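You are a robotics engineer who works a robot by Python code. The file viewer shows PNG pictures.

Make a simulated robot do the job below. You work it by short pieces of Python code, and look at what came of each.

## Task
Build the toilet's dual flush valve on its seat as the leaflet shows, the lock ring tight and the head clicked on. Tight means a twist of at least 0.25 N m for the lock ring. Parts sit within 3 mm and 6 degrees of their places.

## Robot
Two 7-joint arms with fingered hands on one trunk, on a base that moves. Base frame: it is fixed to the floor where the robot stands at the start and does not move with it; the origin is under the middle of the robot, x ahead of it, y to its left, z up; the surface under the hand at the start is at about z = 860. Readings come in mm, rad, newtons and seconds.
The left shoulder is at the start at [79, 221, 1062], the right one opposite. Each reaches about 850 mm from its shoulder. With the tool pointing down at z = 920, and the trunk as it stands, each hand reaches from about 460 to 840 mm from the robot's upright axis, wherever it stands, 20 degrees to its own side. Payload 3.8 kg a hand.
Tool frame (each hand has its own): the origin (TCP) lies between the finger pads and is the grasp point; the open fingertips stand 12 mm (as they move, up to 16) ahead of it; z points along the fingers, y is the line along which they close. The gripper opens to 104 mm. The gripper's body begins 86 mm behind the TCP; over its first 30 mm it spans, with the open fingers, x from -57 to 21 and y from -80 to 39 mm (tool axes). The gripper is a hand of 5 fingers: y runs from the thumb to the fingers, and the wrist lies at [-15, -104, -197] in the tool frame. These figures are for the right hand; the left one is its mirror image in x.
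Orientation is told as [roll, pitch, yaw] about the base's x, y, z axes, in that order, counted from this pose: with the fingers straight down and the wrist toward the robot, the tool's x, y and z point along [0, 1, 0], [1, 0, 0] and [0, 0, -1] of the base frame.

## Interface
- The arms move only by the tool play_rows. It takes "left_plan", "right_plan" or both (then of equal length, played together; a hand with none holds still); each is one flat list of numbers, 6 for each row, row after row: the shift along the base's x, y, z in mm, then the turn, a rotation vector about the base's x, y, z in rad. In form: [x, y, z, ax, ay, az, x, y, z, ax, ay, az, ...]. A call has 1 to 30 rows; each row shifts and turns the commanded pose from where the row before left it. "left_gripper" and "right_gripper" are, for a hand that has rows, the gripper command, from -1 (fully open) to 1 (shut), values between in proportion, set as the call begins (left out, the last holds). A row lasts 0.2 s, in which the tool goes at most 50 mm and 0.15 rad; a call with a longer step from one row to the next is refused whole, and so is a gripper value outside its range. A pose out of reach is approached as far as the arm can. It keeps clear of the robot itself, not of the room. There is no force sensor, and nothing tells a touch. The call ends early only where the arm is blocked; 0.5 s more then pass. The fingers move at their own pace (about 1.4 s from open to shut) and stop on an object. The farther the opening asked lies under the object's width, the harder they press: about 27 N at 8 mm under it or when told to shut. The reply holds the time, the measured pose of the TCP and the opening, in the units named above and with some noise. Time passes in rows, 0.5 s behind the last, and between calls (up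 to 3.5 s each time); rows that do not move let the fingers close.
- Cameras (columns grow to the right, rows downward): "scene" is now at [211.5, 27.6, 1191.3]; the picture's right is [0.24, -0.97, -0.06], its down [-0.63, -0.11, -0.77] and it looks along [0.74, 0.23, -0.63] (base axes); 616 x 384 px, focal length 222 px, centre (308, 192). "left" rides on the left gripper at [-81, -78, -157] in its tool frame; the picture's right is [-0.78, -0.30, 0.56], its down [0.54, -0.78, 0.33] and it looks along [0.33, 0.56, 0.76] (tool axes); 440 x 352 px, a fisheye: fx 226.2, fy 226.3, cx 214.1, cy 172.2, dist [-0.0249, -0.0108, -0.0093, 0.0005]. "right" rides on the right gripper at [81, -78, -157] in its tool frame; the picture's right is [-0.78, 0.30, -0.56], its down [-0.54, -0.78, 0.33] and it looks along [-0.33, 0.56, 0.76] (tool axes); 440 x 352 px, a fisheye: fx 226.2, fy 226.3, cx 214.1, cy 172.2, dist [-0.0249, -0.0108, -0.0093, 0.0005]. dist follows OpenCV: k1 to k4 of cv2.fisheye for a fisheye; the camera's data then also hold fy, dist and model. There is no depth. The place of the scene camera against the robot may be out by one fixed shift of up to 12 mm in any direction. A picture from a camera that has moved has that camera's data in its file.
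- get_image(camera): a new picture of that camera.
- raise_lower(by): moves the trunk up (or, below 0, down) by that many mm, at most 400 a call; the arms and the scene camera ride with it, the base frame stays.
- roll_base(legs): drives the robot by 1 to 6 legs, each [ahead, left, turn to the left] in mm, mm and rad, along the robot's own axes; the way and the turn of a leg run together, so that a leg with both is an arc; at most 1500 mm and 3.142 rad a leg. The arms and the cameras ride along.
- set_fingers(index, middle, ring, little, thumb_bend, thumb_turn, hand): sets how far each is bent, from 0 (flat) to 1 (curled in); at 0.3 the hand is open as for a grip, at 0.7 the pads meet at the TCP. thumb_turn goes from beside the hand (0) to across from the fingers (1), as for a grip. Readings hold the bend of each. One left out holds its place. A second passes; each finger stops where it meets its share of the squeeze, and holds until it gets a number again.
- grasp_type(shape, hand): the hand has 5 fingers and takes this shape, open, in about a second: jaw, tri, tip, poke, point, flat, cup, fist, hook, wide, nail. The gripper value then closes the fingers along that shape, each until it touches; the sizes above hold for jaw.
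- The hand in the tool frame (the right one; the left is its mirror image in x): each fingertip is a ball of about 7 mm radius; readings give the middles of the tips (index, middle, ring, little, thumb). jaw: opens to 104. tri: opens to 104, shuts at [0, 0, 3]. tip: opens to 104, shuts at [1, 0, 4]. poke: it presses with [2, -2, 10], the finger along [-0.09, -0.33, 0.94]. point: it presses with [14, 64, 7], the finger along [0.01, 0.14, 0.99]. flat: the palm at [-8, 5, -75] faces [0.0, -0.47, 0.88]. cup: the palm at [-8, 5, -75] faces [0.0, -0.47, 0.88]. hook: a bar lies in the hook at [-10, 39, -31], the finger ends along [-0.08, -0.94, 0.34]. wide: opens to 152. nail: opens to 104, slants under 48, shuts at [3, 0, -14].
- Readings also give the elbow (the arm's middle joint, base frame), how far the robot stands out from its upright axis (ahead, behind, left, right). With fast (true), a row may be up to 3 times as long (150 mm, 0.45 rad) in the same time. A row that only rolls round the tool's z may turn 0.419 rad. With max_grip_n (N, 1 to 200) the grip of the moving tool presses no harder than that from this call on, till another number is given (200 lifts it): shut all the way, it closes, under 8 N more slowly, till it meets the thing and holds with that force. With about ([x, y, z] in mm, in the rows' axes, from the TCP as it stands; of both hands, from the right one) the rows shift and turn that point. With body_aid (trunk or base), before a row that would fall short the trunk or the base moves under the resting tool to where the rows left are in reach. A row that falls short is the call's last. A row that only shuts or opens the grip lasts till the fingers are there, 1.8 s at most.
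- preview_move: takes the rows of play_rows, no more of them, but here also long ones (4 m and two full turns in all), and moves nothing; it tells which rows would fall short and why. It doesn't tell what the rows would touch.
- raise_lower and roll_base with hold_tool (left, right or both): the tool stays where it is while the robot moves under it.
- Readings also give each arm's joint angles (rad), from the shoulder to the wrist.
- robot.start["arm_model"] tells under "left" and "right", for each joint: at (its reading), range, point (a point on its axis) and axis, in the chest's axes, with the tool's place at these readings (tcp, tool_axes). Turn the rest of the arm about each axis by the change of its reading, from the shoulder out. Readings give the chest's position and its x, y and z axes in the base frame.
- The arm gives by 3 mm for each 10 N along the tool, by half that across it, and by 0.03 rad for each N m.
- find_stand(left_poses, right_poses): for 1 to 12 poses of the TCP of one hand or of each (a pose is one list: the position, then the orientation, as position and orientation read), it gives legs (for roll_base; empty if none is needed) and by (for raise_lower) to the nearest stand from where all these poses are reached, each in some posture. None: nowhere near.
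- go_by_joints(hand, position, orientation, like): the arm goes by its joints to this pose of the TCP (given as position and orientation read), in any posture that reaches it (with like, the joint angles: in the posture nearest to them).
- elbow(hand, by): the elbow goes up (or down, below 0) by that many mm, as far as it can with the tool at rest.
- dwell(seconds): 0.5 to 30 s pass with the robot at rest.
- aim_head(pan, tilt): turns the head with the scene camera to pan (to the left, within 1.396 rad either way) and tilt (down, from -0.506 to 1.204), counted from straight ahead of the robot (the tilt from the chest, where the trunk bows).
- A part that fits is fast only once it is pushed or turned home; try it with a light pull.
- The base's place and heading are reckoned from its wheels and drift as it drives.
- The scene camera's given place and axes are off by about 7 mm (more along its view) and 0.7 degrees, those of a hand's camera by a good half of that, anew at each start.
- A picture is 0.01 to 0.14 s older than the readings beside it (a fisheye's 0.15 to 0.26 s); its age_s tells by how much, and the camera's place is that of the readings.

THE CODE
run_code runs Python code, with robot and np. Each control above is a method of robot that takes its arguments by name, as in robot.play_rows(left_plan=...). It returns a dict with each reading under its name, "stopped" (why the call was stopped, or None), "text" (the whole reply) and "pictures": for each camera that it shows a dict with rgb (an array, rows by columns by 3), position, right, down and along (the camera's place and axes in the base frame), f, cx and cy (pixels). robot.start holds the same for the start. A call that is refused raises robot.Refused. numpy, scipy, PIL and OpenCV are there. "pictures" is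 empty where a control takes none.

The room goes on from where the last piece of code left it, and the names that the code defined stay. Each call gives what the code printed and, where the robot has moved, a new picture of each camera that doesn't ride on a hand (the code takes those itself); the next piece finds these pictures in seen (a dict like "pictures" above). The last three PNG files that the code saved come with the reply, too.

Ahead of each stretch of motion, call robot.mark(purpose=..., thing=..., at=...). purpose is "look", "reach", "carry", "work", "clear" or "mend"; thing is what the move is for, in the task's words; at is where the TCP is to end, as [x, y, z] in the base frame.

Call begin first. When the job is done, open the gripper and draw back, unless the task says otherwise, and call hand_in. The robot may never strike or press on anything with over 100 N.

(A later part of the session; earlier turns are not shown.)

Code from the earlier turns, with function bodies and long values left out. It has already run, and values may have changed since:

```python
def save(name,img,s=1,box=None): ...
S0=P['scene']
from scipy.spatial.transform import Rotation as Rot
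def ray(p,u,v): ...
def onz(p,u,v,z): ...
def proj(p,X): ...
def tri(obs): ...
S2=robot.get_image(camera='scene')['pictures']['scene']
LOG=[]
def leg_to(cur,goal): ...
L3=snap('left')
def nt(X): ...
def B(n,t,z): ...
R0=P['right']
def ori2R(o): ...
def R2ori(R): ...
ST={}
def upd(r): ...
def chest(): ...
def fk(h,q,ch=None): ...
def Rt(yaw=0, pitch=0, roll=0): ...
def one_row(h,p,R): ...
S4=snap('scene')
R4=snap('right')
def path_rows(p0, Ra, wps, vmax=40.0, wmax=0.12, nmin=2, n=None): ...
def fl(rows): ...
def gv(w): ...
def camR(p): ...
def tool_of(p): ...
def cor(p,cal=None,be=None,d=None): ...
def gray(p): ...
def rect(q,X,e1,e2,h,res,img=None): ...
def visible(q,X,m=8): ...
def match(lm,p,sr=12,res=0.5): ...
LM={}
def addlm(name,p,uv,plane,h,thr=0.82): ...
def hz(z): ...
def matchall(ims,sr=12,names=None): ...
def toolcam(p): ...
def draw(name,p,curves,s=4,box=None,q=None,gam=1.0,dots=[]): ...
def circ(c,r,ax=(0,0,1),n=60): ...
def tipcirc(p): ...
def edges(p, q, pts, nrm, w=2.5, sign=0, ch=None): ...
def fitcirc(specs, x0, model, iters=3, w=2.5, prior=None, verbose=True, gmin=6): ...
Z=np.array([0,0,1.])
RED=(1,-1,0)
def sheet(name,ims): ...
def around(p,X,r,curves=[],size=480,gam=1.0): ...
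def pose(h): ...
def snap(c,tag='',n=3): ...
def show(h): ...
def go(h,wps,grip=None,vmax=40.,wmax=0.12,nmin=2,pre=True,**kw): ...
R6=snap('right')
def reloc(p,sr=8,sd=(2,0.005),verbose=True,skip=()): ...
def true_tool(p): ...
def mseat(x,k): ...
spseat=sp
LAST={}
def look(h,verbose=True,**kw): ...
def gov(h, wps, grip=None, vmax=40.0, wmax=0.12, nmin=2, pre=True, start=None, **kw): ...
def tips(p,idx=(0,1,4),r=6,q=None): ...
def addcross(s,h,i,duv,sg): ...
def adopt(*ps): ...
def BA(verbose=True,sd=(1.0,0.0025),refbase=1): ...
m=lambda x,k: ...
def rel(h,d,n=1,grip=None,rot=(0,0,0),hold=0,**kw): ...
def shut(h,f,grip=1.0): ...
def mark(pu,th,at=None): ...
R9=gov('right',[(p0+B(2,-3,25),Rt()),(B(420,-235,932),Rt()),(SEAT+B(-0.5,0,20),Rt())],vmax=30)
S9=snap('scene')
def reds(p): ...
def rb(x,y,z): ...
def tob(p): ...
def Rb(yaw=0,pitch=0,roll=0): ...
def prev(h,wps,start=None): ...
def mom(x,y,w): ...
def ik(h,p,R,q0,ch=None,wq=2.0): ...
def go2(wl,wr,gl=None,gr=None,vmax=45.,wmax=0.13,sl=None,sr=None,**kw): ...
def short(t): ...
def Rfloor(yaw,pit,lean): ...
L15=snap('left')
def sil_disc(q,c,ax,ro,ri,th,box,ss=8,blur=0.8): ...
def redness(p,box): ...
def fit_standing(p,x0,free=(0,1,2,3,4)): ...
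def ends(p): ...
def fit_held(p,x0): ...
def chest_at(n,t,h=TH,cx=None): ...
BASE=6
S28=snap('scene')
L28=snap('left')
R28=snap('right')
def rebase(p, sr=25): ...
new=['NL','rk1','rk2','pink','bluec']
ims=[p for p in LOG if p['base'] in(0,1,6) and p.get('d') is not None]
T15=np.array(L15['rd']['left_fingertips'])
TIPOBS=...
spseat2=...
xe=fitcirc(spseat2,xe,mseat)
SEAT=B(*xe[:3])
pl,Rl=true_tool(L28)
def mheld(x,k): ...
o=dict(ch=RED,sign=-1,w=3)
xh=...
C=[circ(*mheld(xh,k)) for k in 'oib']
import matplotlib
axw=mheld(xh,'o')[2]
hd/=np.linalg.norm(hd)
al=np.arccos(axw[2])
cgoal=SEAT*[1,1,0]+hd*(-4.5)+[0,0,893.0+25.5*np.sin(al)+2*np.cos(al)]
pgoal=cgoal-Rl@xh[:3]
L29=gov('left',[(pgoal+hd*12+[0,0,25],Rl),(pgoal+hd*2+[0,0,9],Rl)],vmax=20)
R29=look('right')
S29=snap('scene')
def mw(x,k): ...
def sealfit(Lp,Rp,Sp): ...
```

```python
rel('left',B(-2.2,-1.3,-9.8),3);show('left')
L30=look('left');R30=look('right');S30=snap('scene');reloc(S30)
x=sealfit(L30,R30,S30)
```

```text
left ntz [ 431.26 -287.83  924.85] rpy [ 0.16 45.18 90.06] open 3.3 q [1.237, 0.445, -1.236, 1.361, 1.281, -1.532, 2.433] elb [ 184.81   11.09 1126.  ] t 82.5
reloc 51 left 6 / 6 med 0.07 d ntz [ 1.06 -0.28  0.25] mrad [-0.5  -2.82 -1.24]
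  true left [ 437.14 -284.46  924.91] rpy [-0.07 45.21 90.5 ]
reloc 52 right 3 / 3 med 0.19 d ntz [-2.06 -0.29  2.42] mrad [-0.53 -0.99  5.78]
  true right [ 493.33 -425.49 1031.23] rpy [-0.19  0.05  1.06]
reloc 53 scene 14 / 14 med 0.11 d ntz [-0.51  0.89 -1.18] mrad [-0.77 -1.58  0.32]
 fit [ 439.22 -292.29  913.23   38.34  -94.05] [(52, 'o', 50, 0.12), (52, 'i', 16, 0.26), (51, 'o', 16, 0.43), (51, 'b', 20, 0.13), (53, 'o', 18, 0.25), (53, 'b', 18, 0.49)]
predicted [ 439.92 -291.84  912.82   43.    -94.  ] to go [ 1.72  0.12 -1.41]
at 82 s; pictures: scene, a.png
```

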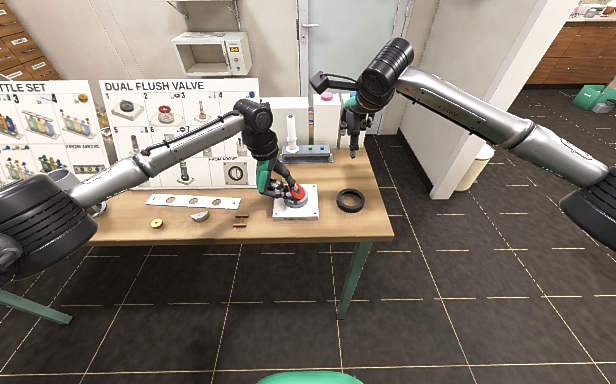

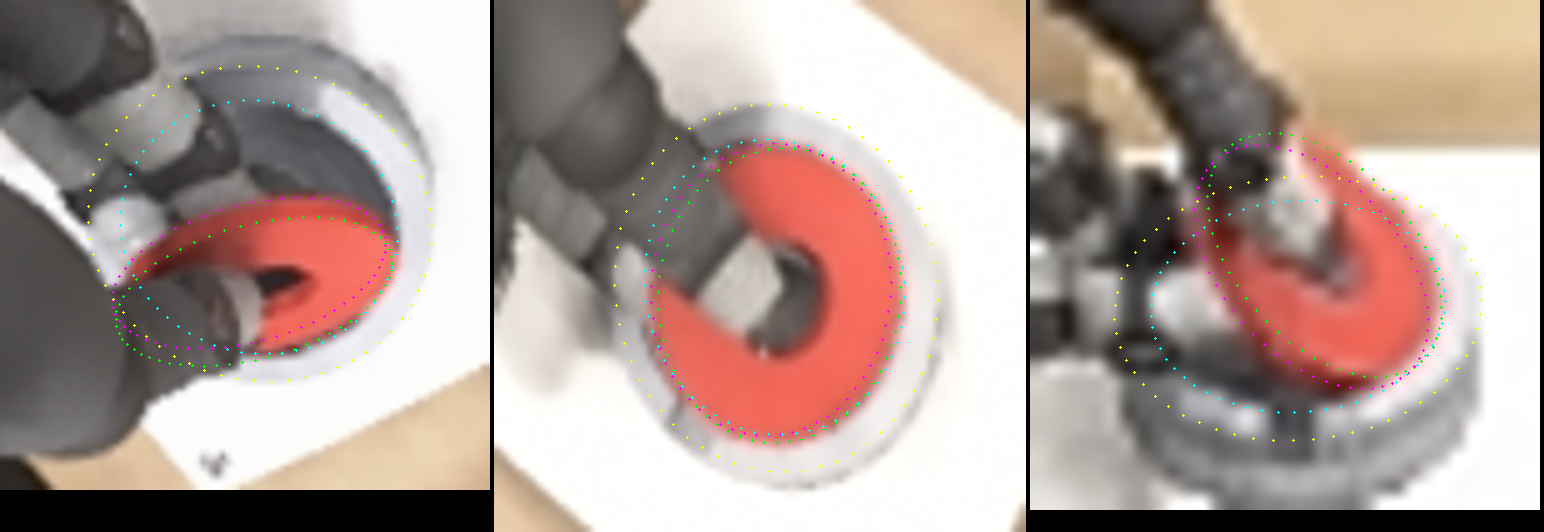

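```python
rel('left',B(1.8,0.3,-0.8),1)
mark('clear','the seal',pgoal+hd*42)
upd(robot.set_fingers(thumb_bend=0.52,hand='left'));print(ST['left_fingertips'])
L31=look('left');R31=look('right');S31=snap('scene');reloc(S31)
x=sealfit(L31,R31,S31)
```

```text
[[-8.7, 10.2, 4.5], [9.3, 10.4, 2.2], [24.5, -3.6, -65.8], [35.3, -5.0, -70.8], [3.5, -27.3, 4.0]]
reloc 54 left 5 / 5 med 0.13 d ntz [-1.24 -0.18 -0.45] mrad [-0.8 -5.8 -0.5]
  true left [ 437.99 -284.5   922.7 ] rpy [-0.21 45.04 90.32]
reloc 55 right 3 / 4 med 0.13 d ntz [-0.61  1.29 -0.24] mrad [ 1.95 -2.26  5.62]
  true right [ 495.1  -425.64 1028.37] rpy [ 0.   -0.01  0.82]
reloc 56 scene 14 / 14 med 0.1 d ntz [-1.3   1.82 -0.63] mrad [-1.49 -1.63 -1.38]
 fit [ 441.78 -292.51  912.9    45.49  -86.69] [(55, 'o', 50, 0.13), (55, 'i', 13, 0.13), (54, 'o', 16, 0.12), (54, 'b', 20, 0.13), (56, 'o', 18, 0.62), (56, 'b', 18, 0.19)]
predicted [ 440.78 -291.85  910.6    43.    -94.  ] to go [-0.84  0.33 -1.08]
at 84 s; pictures: scene, a.png
```

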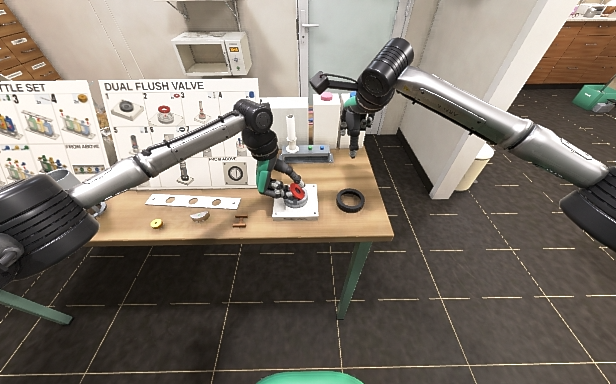

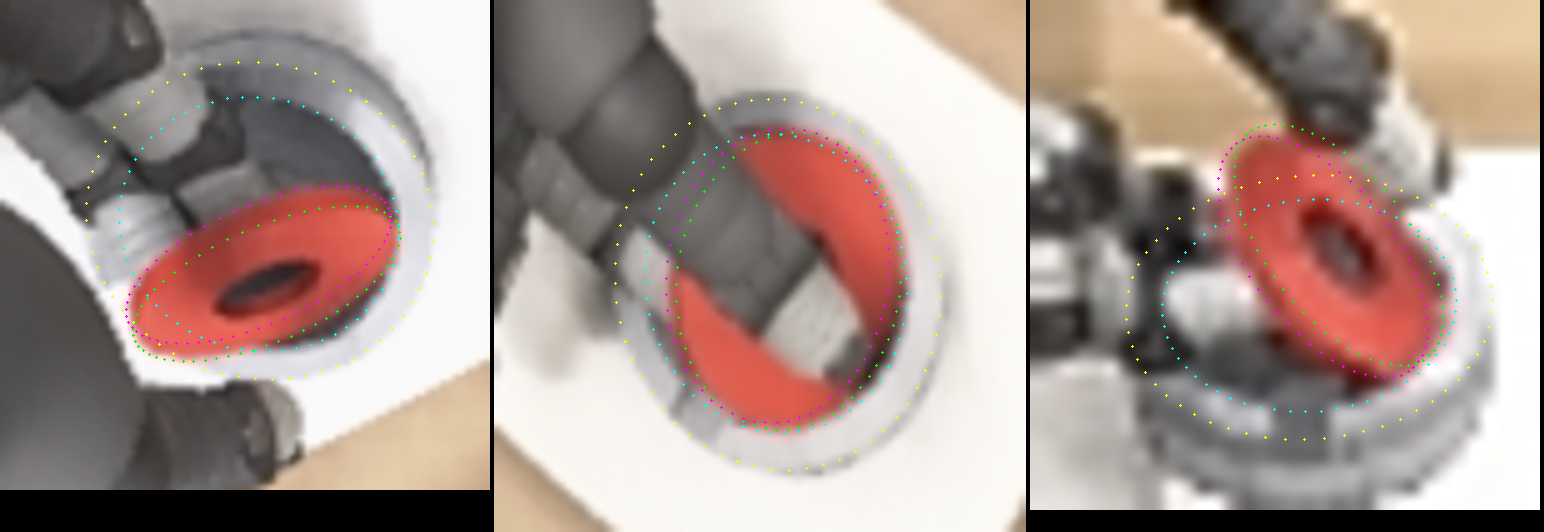

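```python
rel('left',B(0,38,0.5),3);show('left')
L32=look('left');R32=look('right');S32=snap('scene');reloc(S32)
C=[circ(SEAT,26.6),circ(SEAT,33.1),circ(SEAT-[0,0,5],25.5),circ(SEAT-[0,0,5],10)]
sheet('a.png',[around(p,SEAT+[0,0,0],50,C,500,0.8) for p in(L32,R32,S32)])
sheet('b.png',[around(p,SEAT+[0,0,0],50,[],500,0.8) for p in(L32,R32,S32)])
```

```text
left ntz [ 433.08 -247.97  924.09] rpy [ 0.31 45.18 90.09] open 27.3 q [1.215, 0.539, -1.208, 1.403, 1.295, -1.538, 2.377] elb [ 171.85   37.34 1125.6 ] t 85.3
reloc 57 left 4 / 5 med 0.16 d ntz [ 0.04 -5.82 -0.72] mrad [ 1.89 -2.87 -2.23]
  true left [ 437.49 -249.64  923.04] rpy [ 0.07 45.08 90.46]
reloc 58 right 4 / 5 med 0.21 d ntz [-0.97  1.27  0.87] mrad [ 1.01 -0.65  6.94]
  true right [ 494.65 -425.53 1029.42] rpy [-0.06  0.09  0.89]
reloc 59 scene 15 / 15 med 0.11 d ntz [-0.97  1.12 -0.34] mrad [-0.96 -1.1  -0.77]
at 85 s; pictures: scene, a.png, b.png
```

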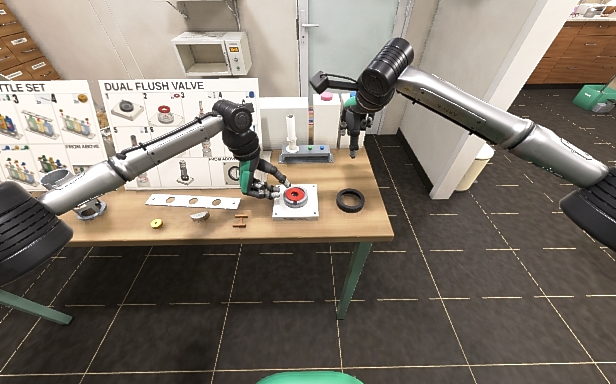

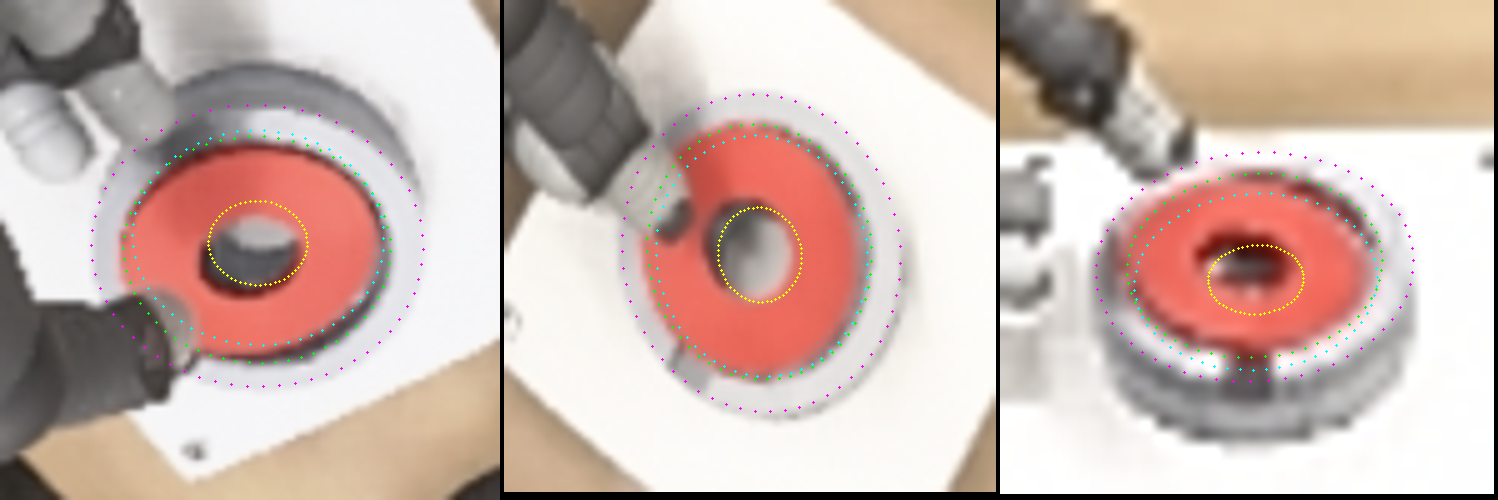

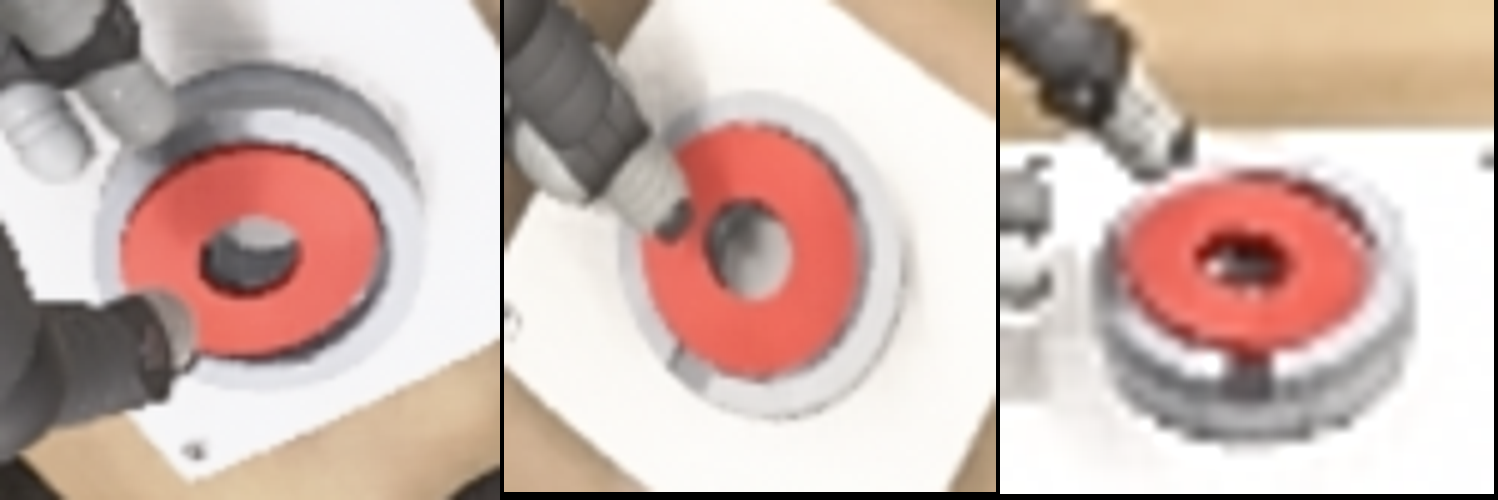

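```python
mark('work','the seal',true_tool(L32)[0]+B(-1.5,-13,-4.8))
rows=[np.r_[B(-0.8,-2.5,-2.6),0,0,0],np.r_[B(-0.7,-3.5,-2.2),0,0,0],np.r_[B(0,-3,0),0,0,0],np.r_[B(0,-2.5,0),0,0,0],np.r_[B(0,-1.5,0),0,0,0]]
upd(robot.play_rows(left_plan=fl(rows)));show('left')
L33=look('left');R33=look('right');S33=snap('scene');reloc(S33)
sheet('b.png',[around(p,SEAT+[0,0,0],50,[],500,0.8) for p in(L33,R33,S33)])
```

```text
left ntz [ 431.68 -259.54  917.27] rpy [ 0.28 44.98 90.34] open 27.9 q [1.211, 0.511, -1.215, 1.391, 1.279, -1.531, 2.396] elb [ 175.1    27.18 1123.4 ] t 86.5
reloc 60 left 4 / 4 med 0.12 d ntz [1.15 0.11 0.67] mrad [ 0.24 -4.08 -4.06]
  true left [ 437.38 -255.42  917.61] rpy [-0.05 44.97 90.54]
reloc 61 right 5 / 6 med 0.18 d ntz [-1.43  0.13  1.51] mrad [ 1.22 -0.81  5.17]
  true right [ 494.17 -424.97 1029.46] rpy [-0.03  0.    0.83]
reloc 62 scene 15 / 15 med 0.12 d ntz [-0.4   0.37 -0.63] mrad [-0.1  -0.7   0.04]
at 87 s; pictures: scene, b.png
```

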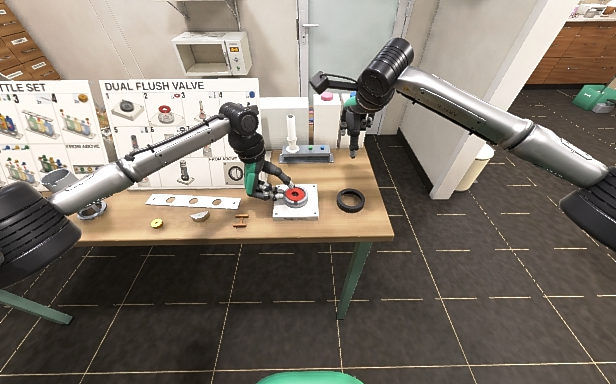

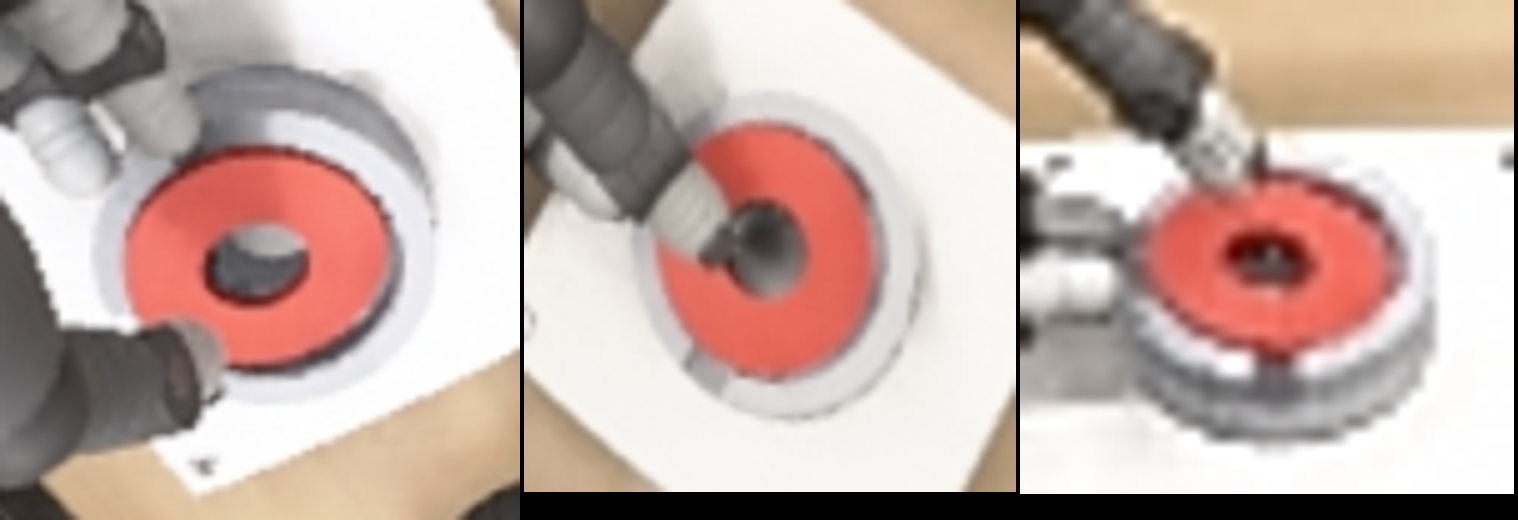

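```python
def snap(c,tag='',n=3):
    ims=[];robot.get_image(camera=c)
    for i in range(n):
        r=robot.get_image(camera=c); p=dict(r['pictures'][c]); ims.append(p['rgb'].astype(np.float32))
    p['f32']=np.mean(ims,0);p['rgb']=np.clip(p['f32']+0.5,0,255).astype(np.uint8)
    p['cam']=c; p['tag']=tag;p['base']=BASE
    p['rd']=dict(ST); LOG.append(p); p['id']=len(LOG)-1
    return p
rel('left',B(0,-7,0.3),3);show('left')
def all3(X,r=50,C=[],name='b.png',gam=0.8,size=500):
    a=look('left');b=look('right');c=snap('scene');reloc(c,verbose=False);LAST['scene']=c
    sheet(name,[around(p,X,r,C,size,gam) for p in(a,b,c)]);return a,b,c
L34,R34,S34=all3(SEAT)
```

```text
left ntz [ 433.23 -261.74  920.69] rpy [ 0.17 44.49 90.48] open 31.8 q [1.218, 0.496, -1.216, 1.381, 1.272, -1.543, 2.407] elb [ 175.92   22.69 1123.2 ] t 87.5
reloc 63 left 4 / 4 med 0.07 d ntz [ 0.28  0.92 -1.51] mrad [-1.69 -0.17 -1.24]
  true left [ 437.57 -257.37  919.26] rpy [ 0.15 44.59 91.07]
reloc 64 right 4 / 4 med 0.15 d ntz [-1.98  0.38  1.34] mrad [ 0.31 -1.58  2.82]
  true right [ 493.64 -423.42 1030.11] rpy [-0.27  0.01  0.87]
at 88 s; pictures: scene, b.png
```

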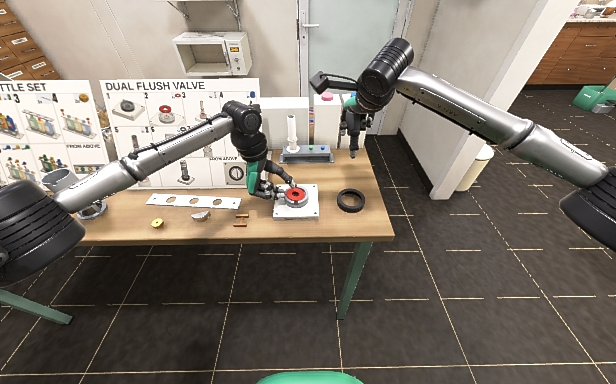

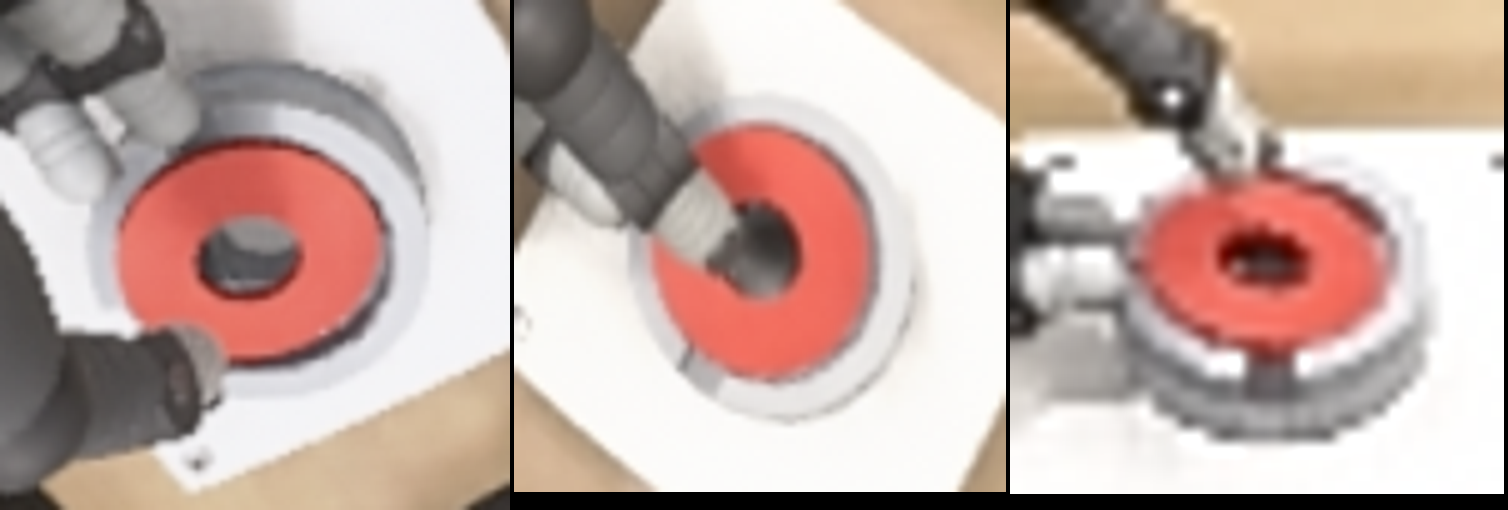

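```python
p,R=true_tool(L34);print([nt(p+R@np.array(T))-nt(SEAT) for T in np.array(ST['left_fingertips'])[[0,1]]],ST['left_fingertips'])
rows=[np.r_[B(0,4,1.5),0,0,0],np.r_[B(0,2,2.5),0,0,0],np.r_[B(0,-3,0),0,0,0],np.r_[B(0,-3,0),0,0,0]]
upd(robot.play_rows(left_plan=fl(rows)));show('left')
L35,R35,S35=all3(SEAT)
p,R=true_tool(L35);print([nt(p+R@np.array(T))-nt(SEAT) for T in np.array(ST['left_fingertips'])[[0,1]]],ST['left_fingertips'])
```

```text
[array([ 6.54, 38.24,  4.53]), array([-12.24,  36.91,   8.37])] [[-10.4, 15.9, 5.1], [8.4, 12.5, 3.1], [24.5, -3.6, -65.8], [35.3, -5.0, -70.8], [4.0, -30.0, 2.5]]
left ntz [ 432.11 -262.37  923.5 ] rpy [ 0.23 44.55 90.37] open 35.5 q [1.22, 0.496, -1.211, 1.388, 1.272, -1.548, 2.41] elb [ 175.92   22.69 1123.2 ] t 88.7
reloc 66 left 4 / 4 med 0.09 d ntz [ 0.36 -1.79 -1.25] mrad [ 0.57 -2.67 -0.86]
  true left [ 437.01 -260.35  922.02] rpy [ 0.01 44.52 90.84]
reloc 67 right 4 / 5 med 0.41 d ntz [-1.48  1.12  0.75] mrad [-0.88 -1.12  3.41]
  true right [ 494.29 -423.98 1029.02] rpy [-0.25 -0.01  0.78]
[array([ 6.11, 35.98,  4.78]), array([-12.76,  33.95,  11.13])] [[-10.5, 18.2, 6.4], [8.4, 12.5, 3.1], [24.5, -3.6, -65.8], [35.3, -5.0, -70.8], [4.0, -30.0, 2.5]]
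at 89 s; pictures: scene, b.png
```

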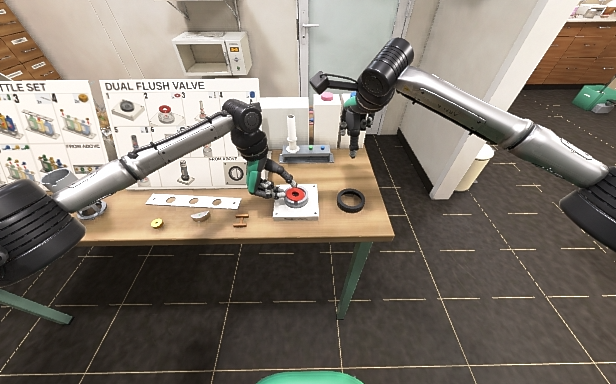

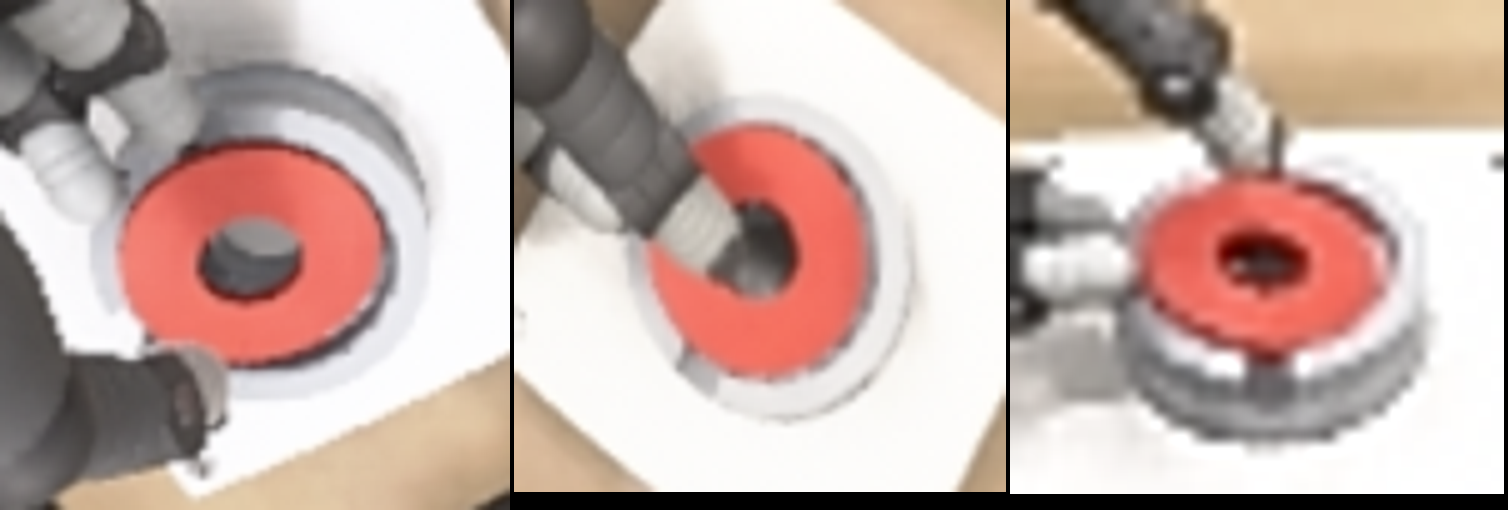

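```python
mark('mend','the seal')
rel('left',B(-1.5,9,1.0),2);show('left')
L36,R36,S36=all3(SEAT)
p,R=true_tool(L36);print([nt(p+R@np.array(T))-nt(SEAT) for T in np.array(ST['left_fingertips'])[[0,1]]],ST['left_fingertips'])
def mf(x,k):
    ax=B(x[3],x[4],1);ax/=np.linalg.norm(ax);c=B(*x[:3]);return c,{'o':25.5,'i':10}[k],ax
o2=dict(ch=RED,sign=-1,w=2)
x=fitcirc([(L36,'o',dict(o2,arc=(-90,110))),(R36,'o',dict(o2,arc=(110,400))),(L36,'i',dict(o2,sign=1,arc=(100,280))),(R36,'i',dict(o2,sign=1,arc=(0,360))),(S36,'o',dict(o2,arc=(-80,80)))],np.r_[nt(SEAT)+[0,2,-1],0,-0.15],mf);print(x[:3]-nt(SEAT))
sheet('a.png',[around(p,SEAT+B(0,15,5),45,[circ(*mf(x,'o'))]+tips(L36,(0,1),7,cor(p)),500,0.8) for p in(L36,R36,S36)])
```

```text
left ntz [ 429.47 -262.47  923.6 ] rpy [ 0.16 45.03 89.99] open 34.5 q [1.222, 0.517, -1.227, 1.407, 1.292, -1.529, 2.407] elb [ 177.16   28.29 1128.3 ] t 89.5
reloc 69 left 3 / 3 med 0.12 d ntz [ 0.76 -0.63 -0.79] mrad [ 1.03 -1.82  1.18]
  true left [ 434.72 -259.41  922.6 ] rpy [ 0.01 44.97 90.62]
reloc 70 right 5 / 5 med 0.11 d ntz [-0.84  0.95 -0.23] mrad [-0.66 -2.8   4.87]
  true right [ 495.07 -426.07 1028.59] rpy [-0.04  0.03  0.89]
[array([ 3.25, 36.67,  6.92]), array([-15.03,  34.84,  11.66])] [[-9.9, 17.0, 5.3], [8.4, 12.5, 3.1], [24.5, -3.6, -65.8], [35.3, -5.0, -70.8], [4.2, -31.1, 2.9]]
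 fit [ 440.56 -285.82  900.42    0.05   -0.17] [(69, 'o', 40, 0.12), (70, 'o', 54, 0.13), (69, 'i', 36, 0.13), (70, 'i', 56, 0.12), (71, 'o', 32, 0.13)]
[-0.72  1.87  0.51]
at 89 s; pictures: scene, b.png, a.png
```

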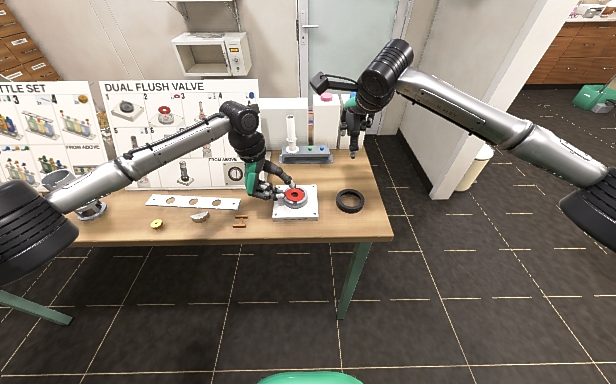

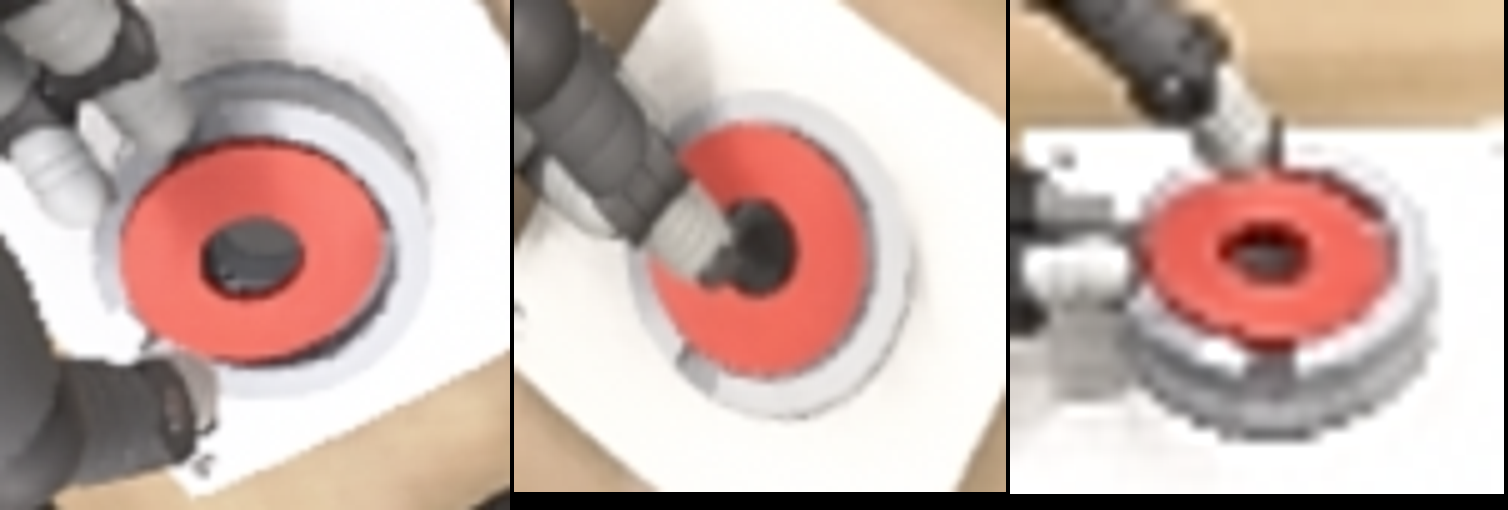

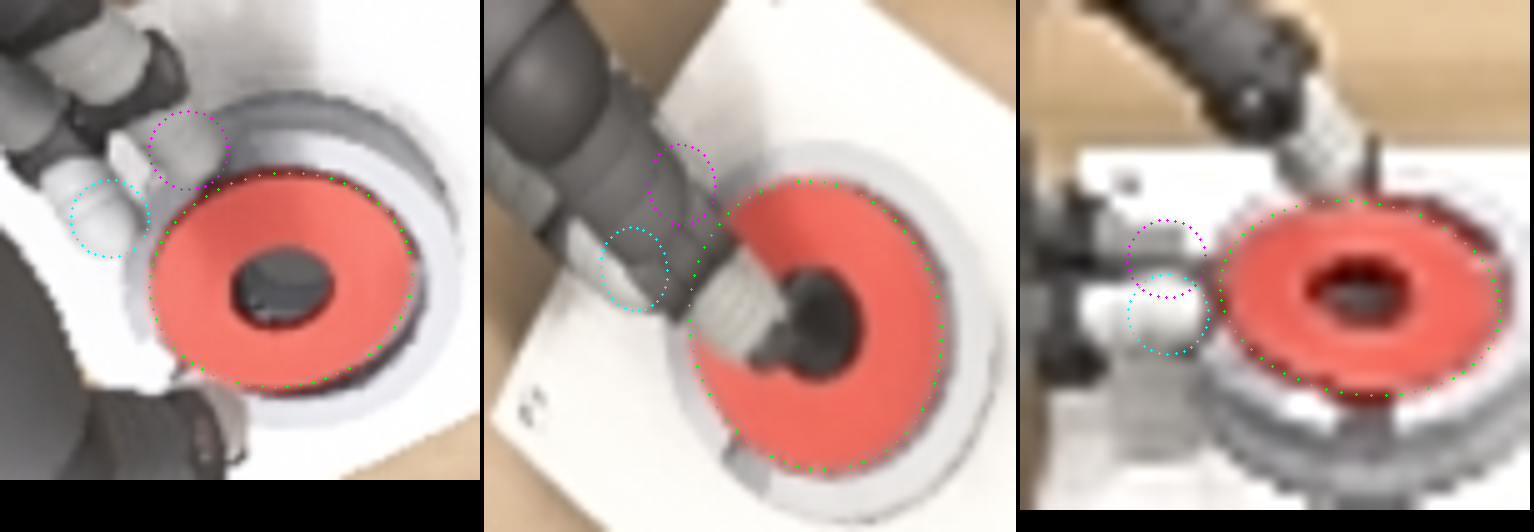

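```python
mark('work','the seal',p+B(0,-7,2))
rows=[np.r_[B(0,0,2.5),0,0,0],np.r_[B(0,-2.5,0),0,0,0],np.r_[B(0,-2.5,0),0,0,0],np.r_[B(0,-2,0),0,0,0]]
upd(robot.play_rows(left_plan=fl(rows)));show('left')
L37,R37,S37=all3(SEAT)
p,R=true_tool(L37);print([nt(p+R@np.array(T))-nt(SEAT) for T in np.array(ST['left_fingertips'])[[0,1]]],ST['left_fingertips'])
```

```text
left ntz [ 430.43 -267.41  926.22] rpy [ 0.3  45.12 90.14] open 32.1 q [1.227, 0.501, -1.225, 1.396, 1.292, -1.536, 2.412] elb [ 177.     24.97 1129.3 ] t 90.5
reloc 72 left 4 / 4 med 0.1 d ntz [-0.01  0.08 -0.13] mrad [-0.12 -3.01 -2.3 ]
  true left [ 434.97 -263.55  925.86] rpy [ 0.05 45.12 90.5 ]
reloc 73 right 5 / 5 med 0.22 d ntz [-1.04  1.04  0.34] mrad [-1.29 -2.48  4.84]
  true right [ 495.   -425.77 1028.84] rpy [-0.07  0.06  0.92]
[array([ 3.83, 30.35, 12.56]), array([-14.77,  30.7 ,  14.9 ])] [[-10.2, 13.8, 5.1], [8.4, 12.5, 3.1], [24.5, -3.6, -65.8], [35.3, -5.0, -70.8], [4.2, -31.1, 2.9]]
at 91 s; pictures: scene, b.png
```

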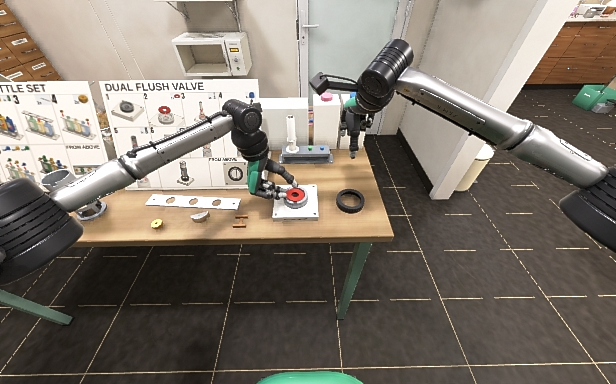

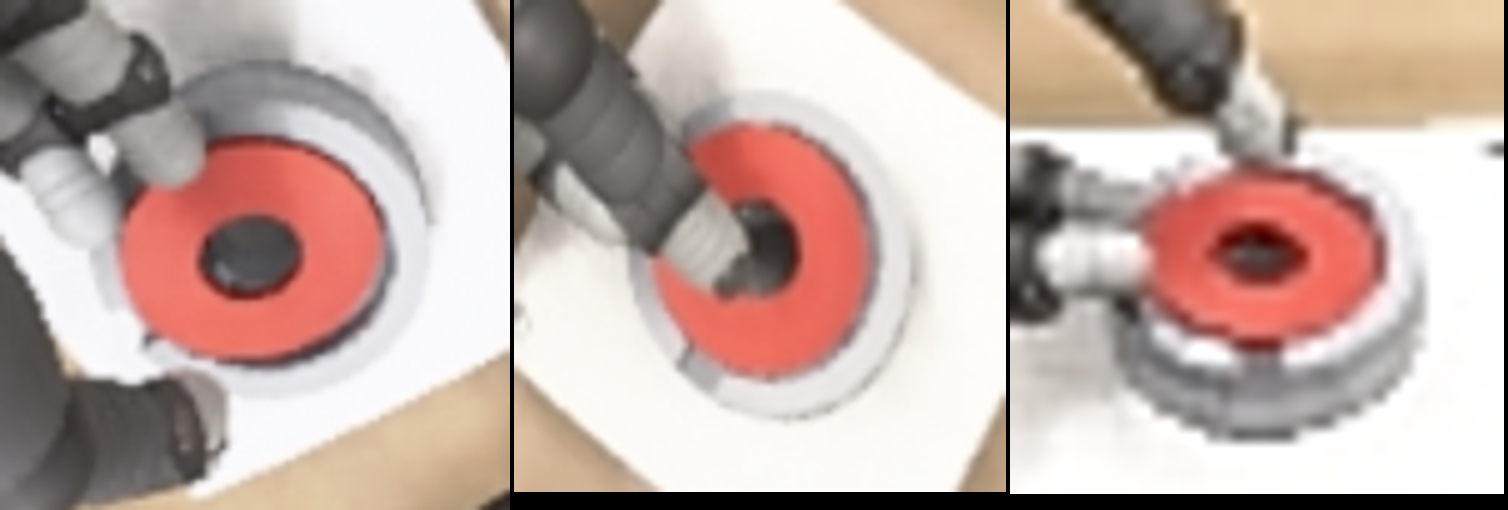

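```python
rel('left',B(0,5,-4.2),2);show('left')
L38=look('left');p,R=true_tool(L38);T=[nt(p+R@np.array(T))-nt(SEAT) for T in np.array(ST['left_fingertips'])[[0,1]]];print(T)
dz=float(np.clip(8.3-T[0][2],-2.5,2.5))
rows=[np.r_[B(0,-1,dz),0,0,0]]+[np.r_[B(0,-(T[0][1]-29.5+1)/3,0),0,0,0]]*3
upd(robot.play_rows(left_plan=fl(rows)));show('left')
L38,R38,S38=all3(SEAT)
p,R=true_tool(L38);print([nt(p+R@np.array(T))-nt(SEAT) for T in np.array(ST['left_fingertips'])[[0,1]]],ST['left_fingertips'])
```

```text
left ntz [ 429.13 -264.18  920.88] rpy [ 0.37 45.11 90.03] open 30.8 q [1.216, 0.511, -1.225, 1.4, 1.288, -1.527, 2.405] elb [ 176.84   27.34 1128.6 ] t 91.4
reloc 75 left 3 / 3 med 0.06 d ntz [ 1.15  0.23 -0.01] mrad [-1.87 -1.81  0.41]
  true left [ 434.75 -260.67  920.83] rpy [ 0.22 45.21 90.62]
[array([ 3.39, 33.21,  9.34]), array([-15.02,  33.55,   9.88])]
left ntz [ 429.1  -268.81  919.87] rpy [ 0.22 45.05 90.07] open 28.9 q [1.218, 0.496, -1.227, 1.393, 1.285, -1.527, 2.412] elb [ 178.07   25.66 1126.1 ] t 92.6
reloc 76 left 3 / 3 med 0.07 d ntz [ 1.18  0.11 -0.06] mrad [-2.67 -1.66 -0.41]
  true left [ 434.73 -265.51  919.83] rpy [ 0.08 45.21 90.62]
reloc 77 right 3 / 4 med 0.2 d ntz [-0.66  0.61 -0.34] mrad [-1.17 -2.8   7.56]
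  true right [ 495.71 -426.09 1028.09] rpy [-0.06  0.05  1.07]
[array([ 3.21, 26.34,  9.85]), array([-15.02,  28.71,   8.87])] [[-9.8, 10.0, 4.2], [8.4, 12.5, 3.1], [24.5, -3.6, -65.8], [35.3, -5.0, -70.8], [4.2, -31.1, 2.9]]
at 93 s; pictures: scene, b.png
```

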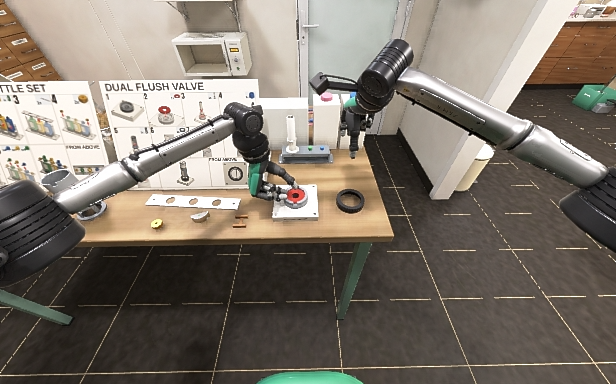

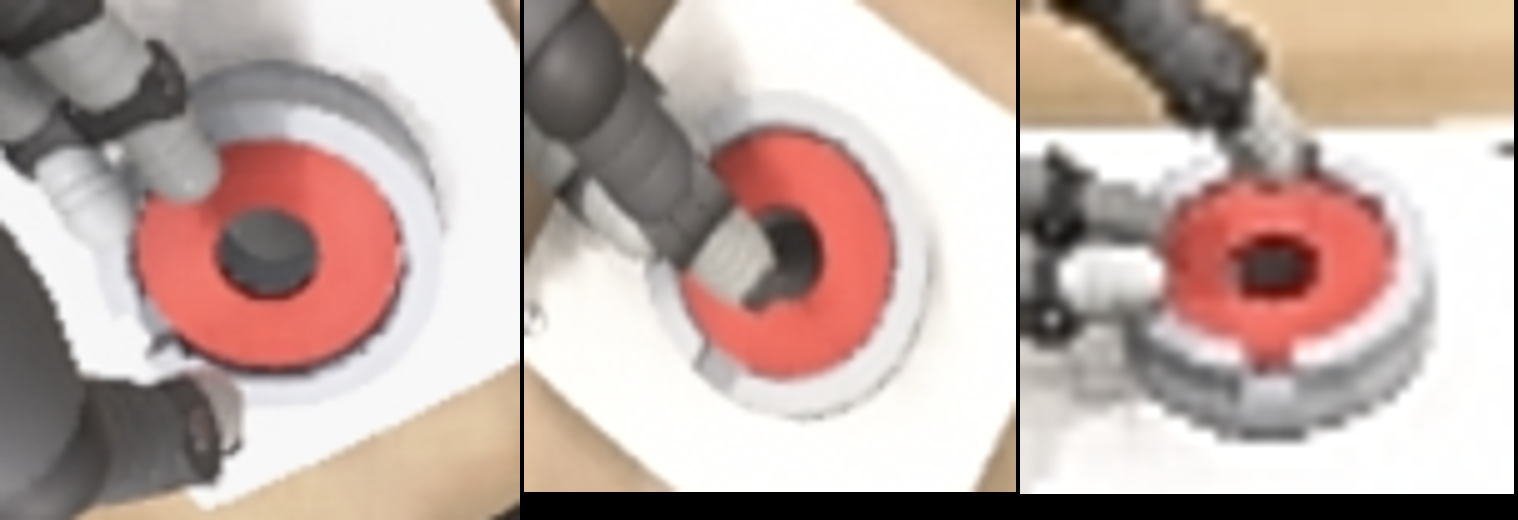

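```python
x=fitcirc([(L38,'o',dict(o2,arc=(-130,-20))),(R38,'o',dict(o2,arc=(200,360))),(L38,'i',dict(o2,sign=1,arc=(100,280))),(R38,'i',dict(o2,sign=1,arc=(250,400))),(S38,'o',dict(o2,arc=(-80,-20)))],np.r_[nt(SEAT)+[0,0,-4],0,0],mf);print(x[:3]-nt(SEAT))
X,e=tri([(cor(R28),150.5,41.5),(cor(R4),205.7,126),(cor(S0),407,102),(cor(S2),17,80)]);print(nt(X),e)
Xf,e=tri([(cor(R28),124.5,94.5),(cor(R4),178,151.5),(cor(L28),388,114.5)]);print(nt(Xf),e)
def mt(x,k):
    z,r={'to':(x[2],x[3]),'ti':(x[2],x[4]),'fl':(x[5],x[6]),'co':(x[7],x[8])}[k];return B(x[0],x[1],z),r,Z
xt=fitcirc([(R28,'to',dict(sign=-1,arc=(-60,60),w=1.5)),(R28,'ti',dict(sign=1,w=1.5)),(R4,'ti',dict(sign=1,w=1.5)),(R0,'ti',dict(sign=1,w=1.5)),(L3,'ti',dict(sign=1,w=1.5)),(S2,'ti',dict(sign=1,w=1.5)),(R28,'fl',dict(sign=-1,arc=(70,290))),(L28,'fl',dict(sign=-1,arc=(70,260))),(R4,'fl',dict(sign=-1,arc=(70,290))),(R9,'fl',dict(sign=-1,arc=(70,290)))],np.r_[nt(X),11,9,nt(Xf)[2],19,925,14],mt)
C=[circ(*mt(xt,k),40) for k in('to','ti','fl','co')];TB=B(xt[0],xt[1],950)
sheet('a.png',[around(p,TB,70,C,500,1.5) for p in(R28,R9,S2)])
sheet('b.png',[around(L28,TB-[0,0,40],50,C,500,1.5),around(S4,TB-[0,0,20],80,[],500,1.0),around(R6,TB-[0,0,20],80,[],500,1.0)])
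```

```text
fit [ 441.22 -287.88  895.61   -0.      0.03] [(76, 'o', 22, 0.12), (77, 'o', 32, 0.25), (76, 'i', 36, 0.13), (77, 'i', 30, 0.12), (78, 'o', 12, 0.0)]
[-0.06 -0.19 -4.31]
[ 652.74 -274.09 1016.  ] [array([0.1, 1.7]), array([-0.2,  0. ]), array([0., 0.]), array([-2.6, -1.5])]
[ 649.74 -273.76  904.49] [array([-0.4,  0.1]), array([-0.3,  0.4]), array([ 1.2, -0.1])]
 fit [ 651.99 -274.35 1016.95   12.2     8.36  902.4    22.22  925.     14.  ] [(47, 'to', 15, 0.81), (47, 'ti', 60, 0.75), (4, 'ti', 72, 0.13), (11, 'ti', 72, 0.25), (1, 'ti', 72, 0.19), (9, 'ti', 72, 0.38), (47, 'fl', 44, 0.43), (46, 'fl', 38, 0.63), (4, 'fl', 44, 0.23), (18, 'fl', 44, 0.29)]
at 93 s; pictures: a.png, b.png
```

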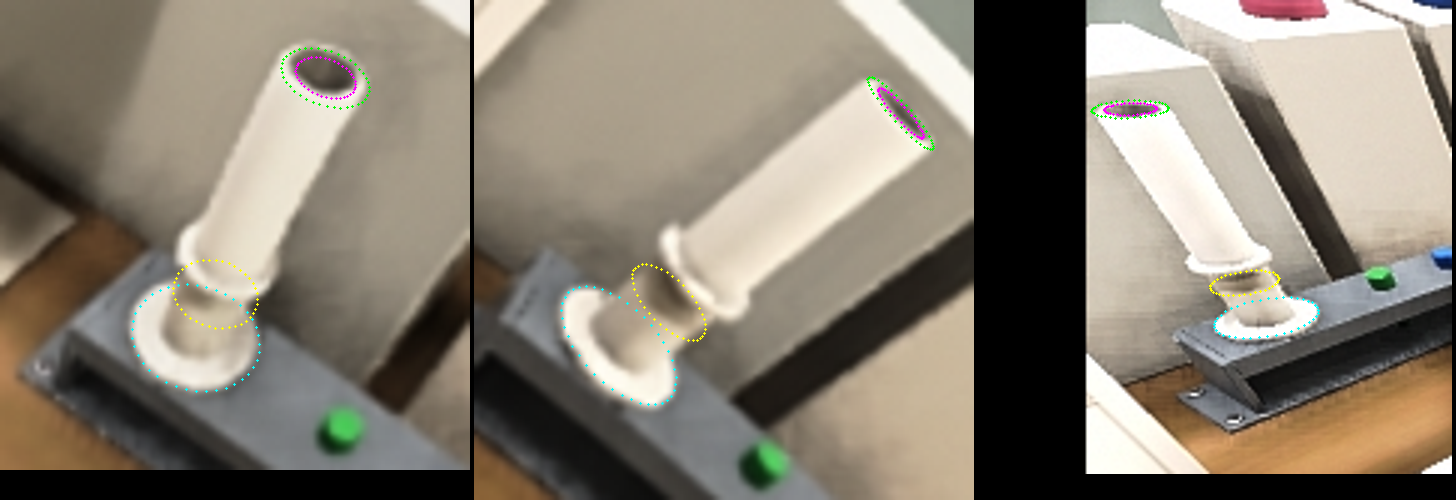

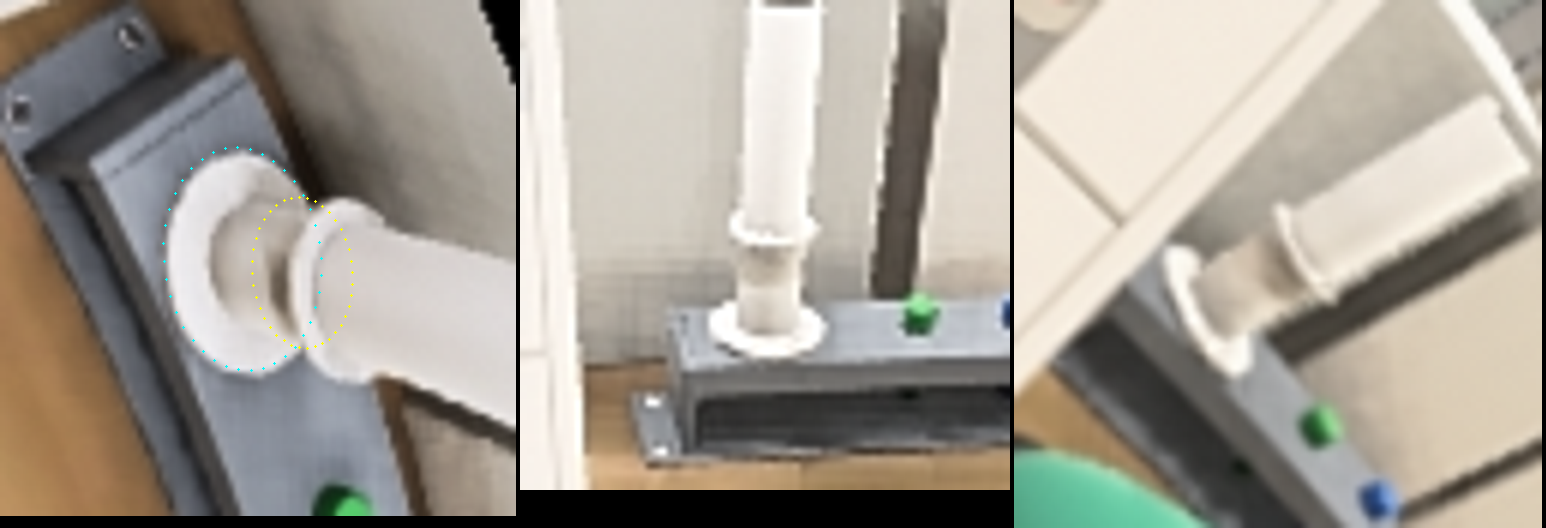

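```python
q=cor(R28)
print('box foot',nt(onz(q,72,48,860)),nt(onz(q,160,103,860)),'pink foot',nt(onz(q,203,137,860)))
print('box top corner',tri([(cor(R28),200,49),(cor(R9),316,57)]),nt(tri([(cor(R28),200,49),(cor(R9),316,57),(cor(S4),310.5,69)])[0]))
print('box top far',nt(tri([(cor(R28),216,35),(cor(R9),315,41),(cor(S4),307,62)])[0]))
def mr(x,k):
    z,r={'o':(x[2],x[3]),'i':(x[2],x[4]),'b':(860,x[3])}[k];return B(x[0],x[1],z),r,Z
X=nt(onz(q,145,268,878));print(X)
xr=fitcirc([(R28,'i',dict(sign=-1,w=2.5,arc=(0,360))),(R28,'o',dict(sign=1,w=2.5,arc=(-120,20))),(S0,'o',dict(sign=1,arc=(-80,40))),(S2,'o',dict(sign=1,arc=(-100,20))),(S4,'o',dict(sign=1,arc=(-80,40))),(R9,'o',dict(sign=1,arc=(190,290)))],[X[0],X[1],878,40,30],mr)
C=[circ(*mr(xr,k),50) for k in 'oib'];RB=B(xr[0],xr[1],870)
sheet('a.png',[around(p,RB,50,C,500,0.5) for p in(R28,R9,S2)])
sheet('b.png',[around(p,RB,50,[],500,0.45) for p in(L28,R9,S0)])
```

```text
box foot [708.08 -94.39 860.  ] [ 721.03 -327.96  860.  ] pink foot [ 715.98 -438.03  860.  ]
box top corner (array([ 779.77,  -86.78, 1014.37]), [array([0. , 1.4]), array([ 0.1, -1.3])]) [ 719.01 -307.53 1012.86]
box top far [ 795.09 -309.16 1014.3 ]
[ 442.84 -437.48  878.  ]
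 fit [ 442.08 -440.65  877.31   39.72   27.92] [(47, 'i', 61, 0.16), (47, 'o', 28, 0.13), (7, 'o', 24, 0.24), (9, 'o', 24, 0.13), (3, 'o', 24, 0.12), (18, 'o', 17, 0.63)]
at 93 s; pictures: a.png, b.png
```

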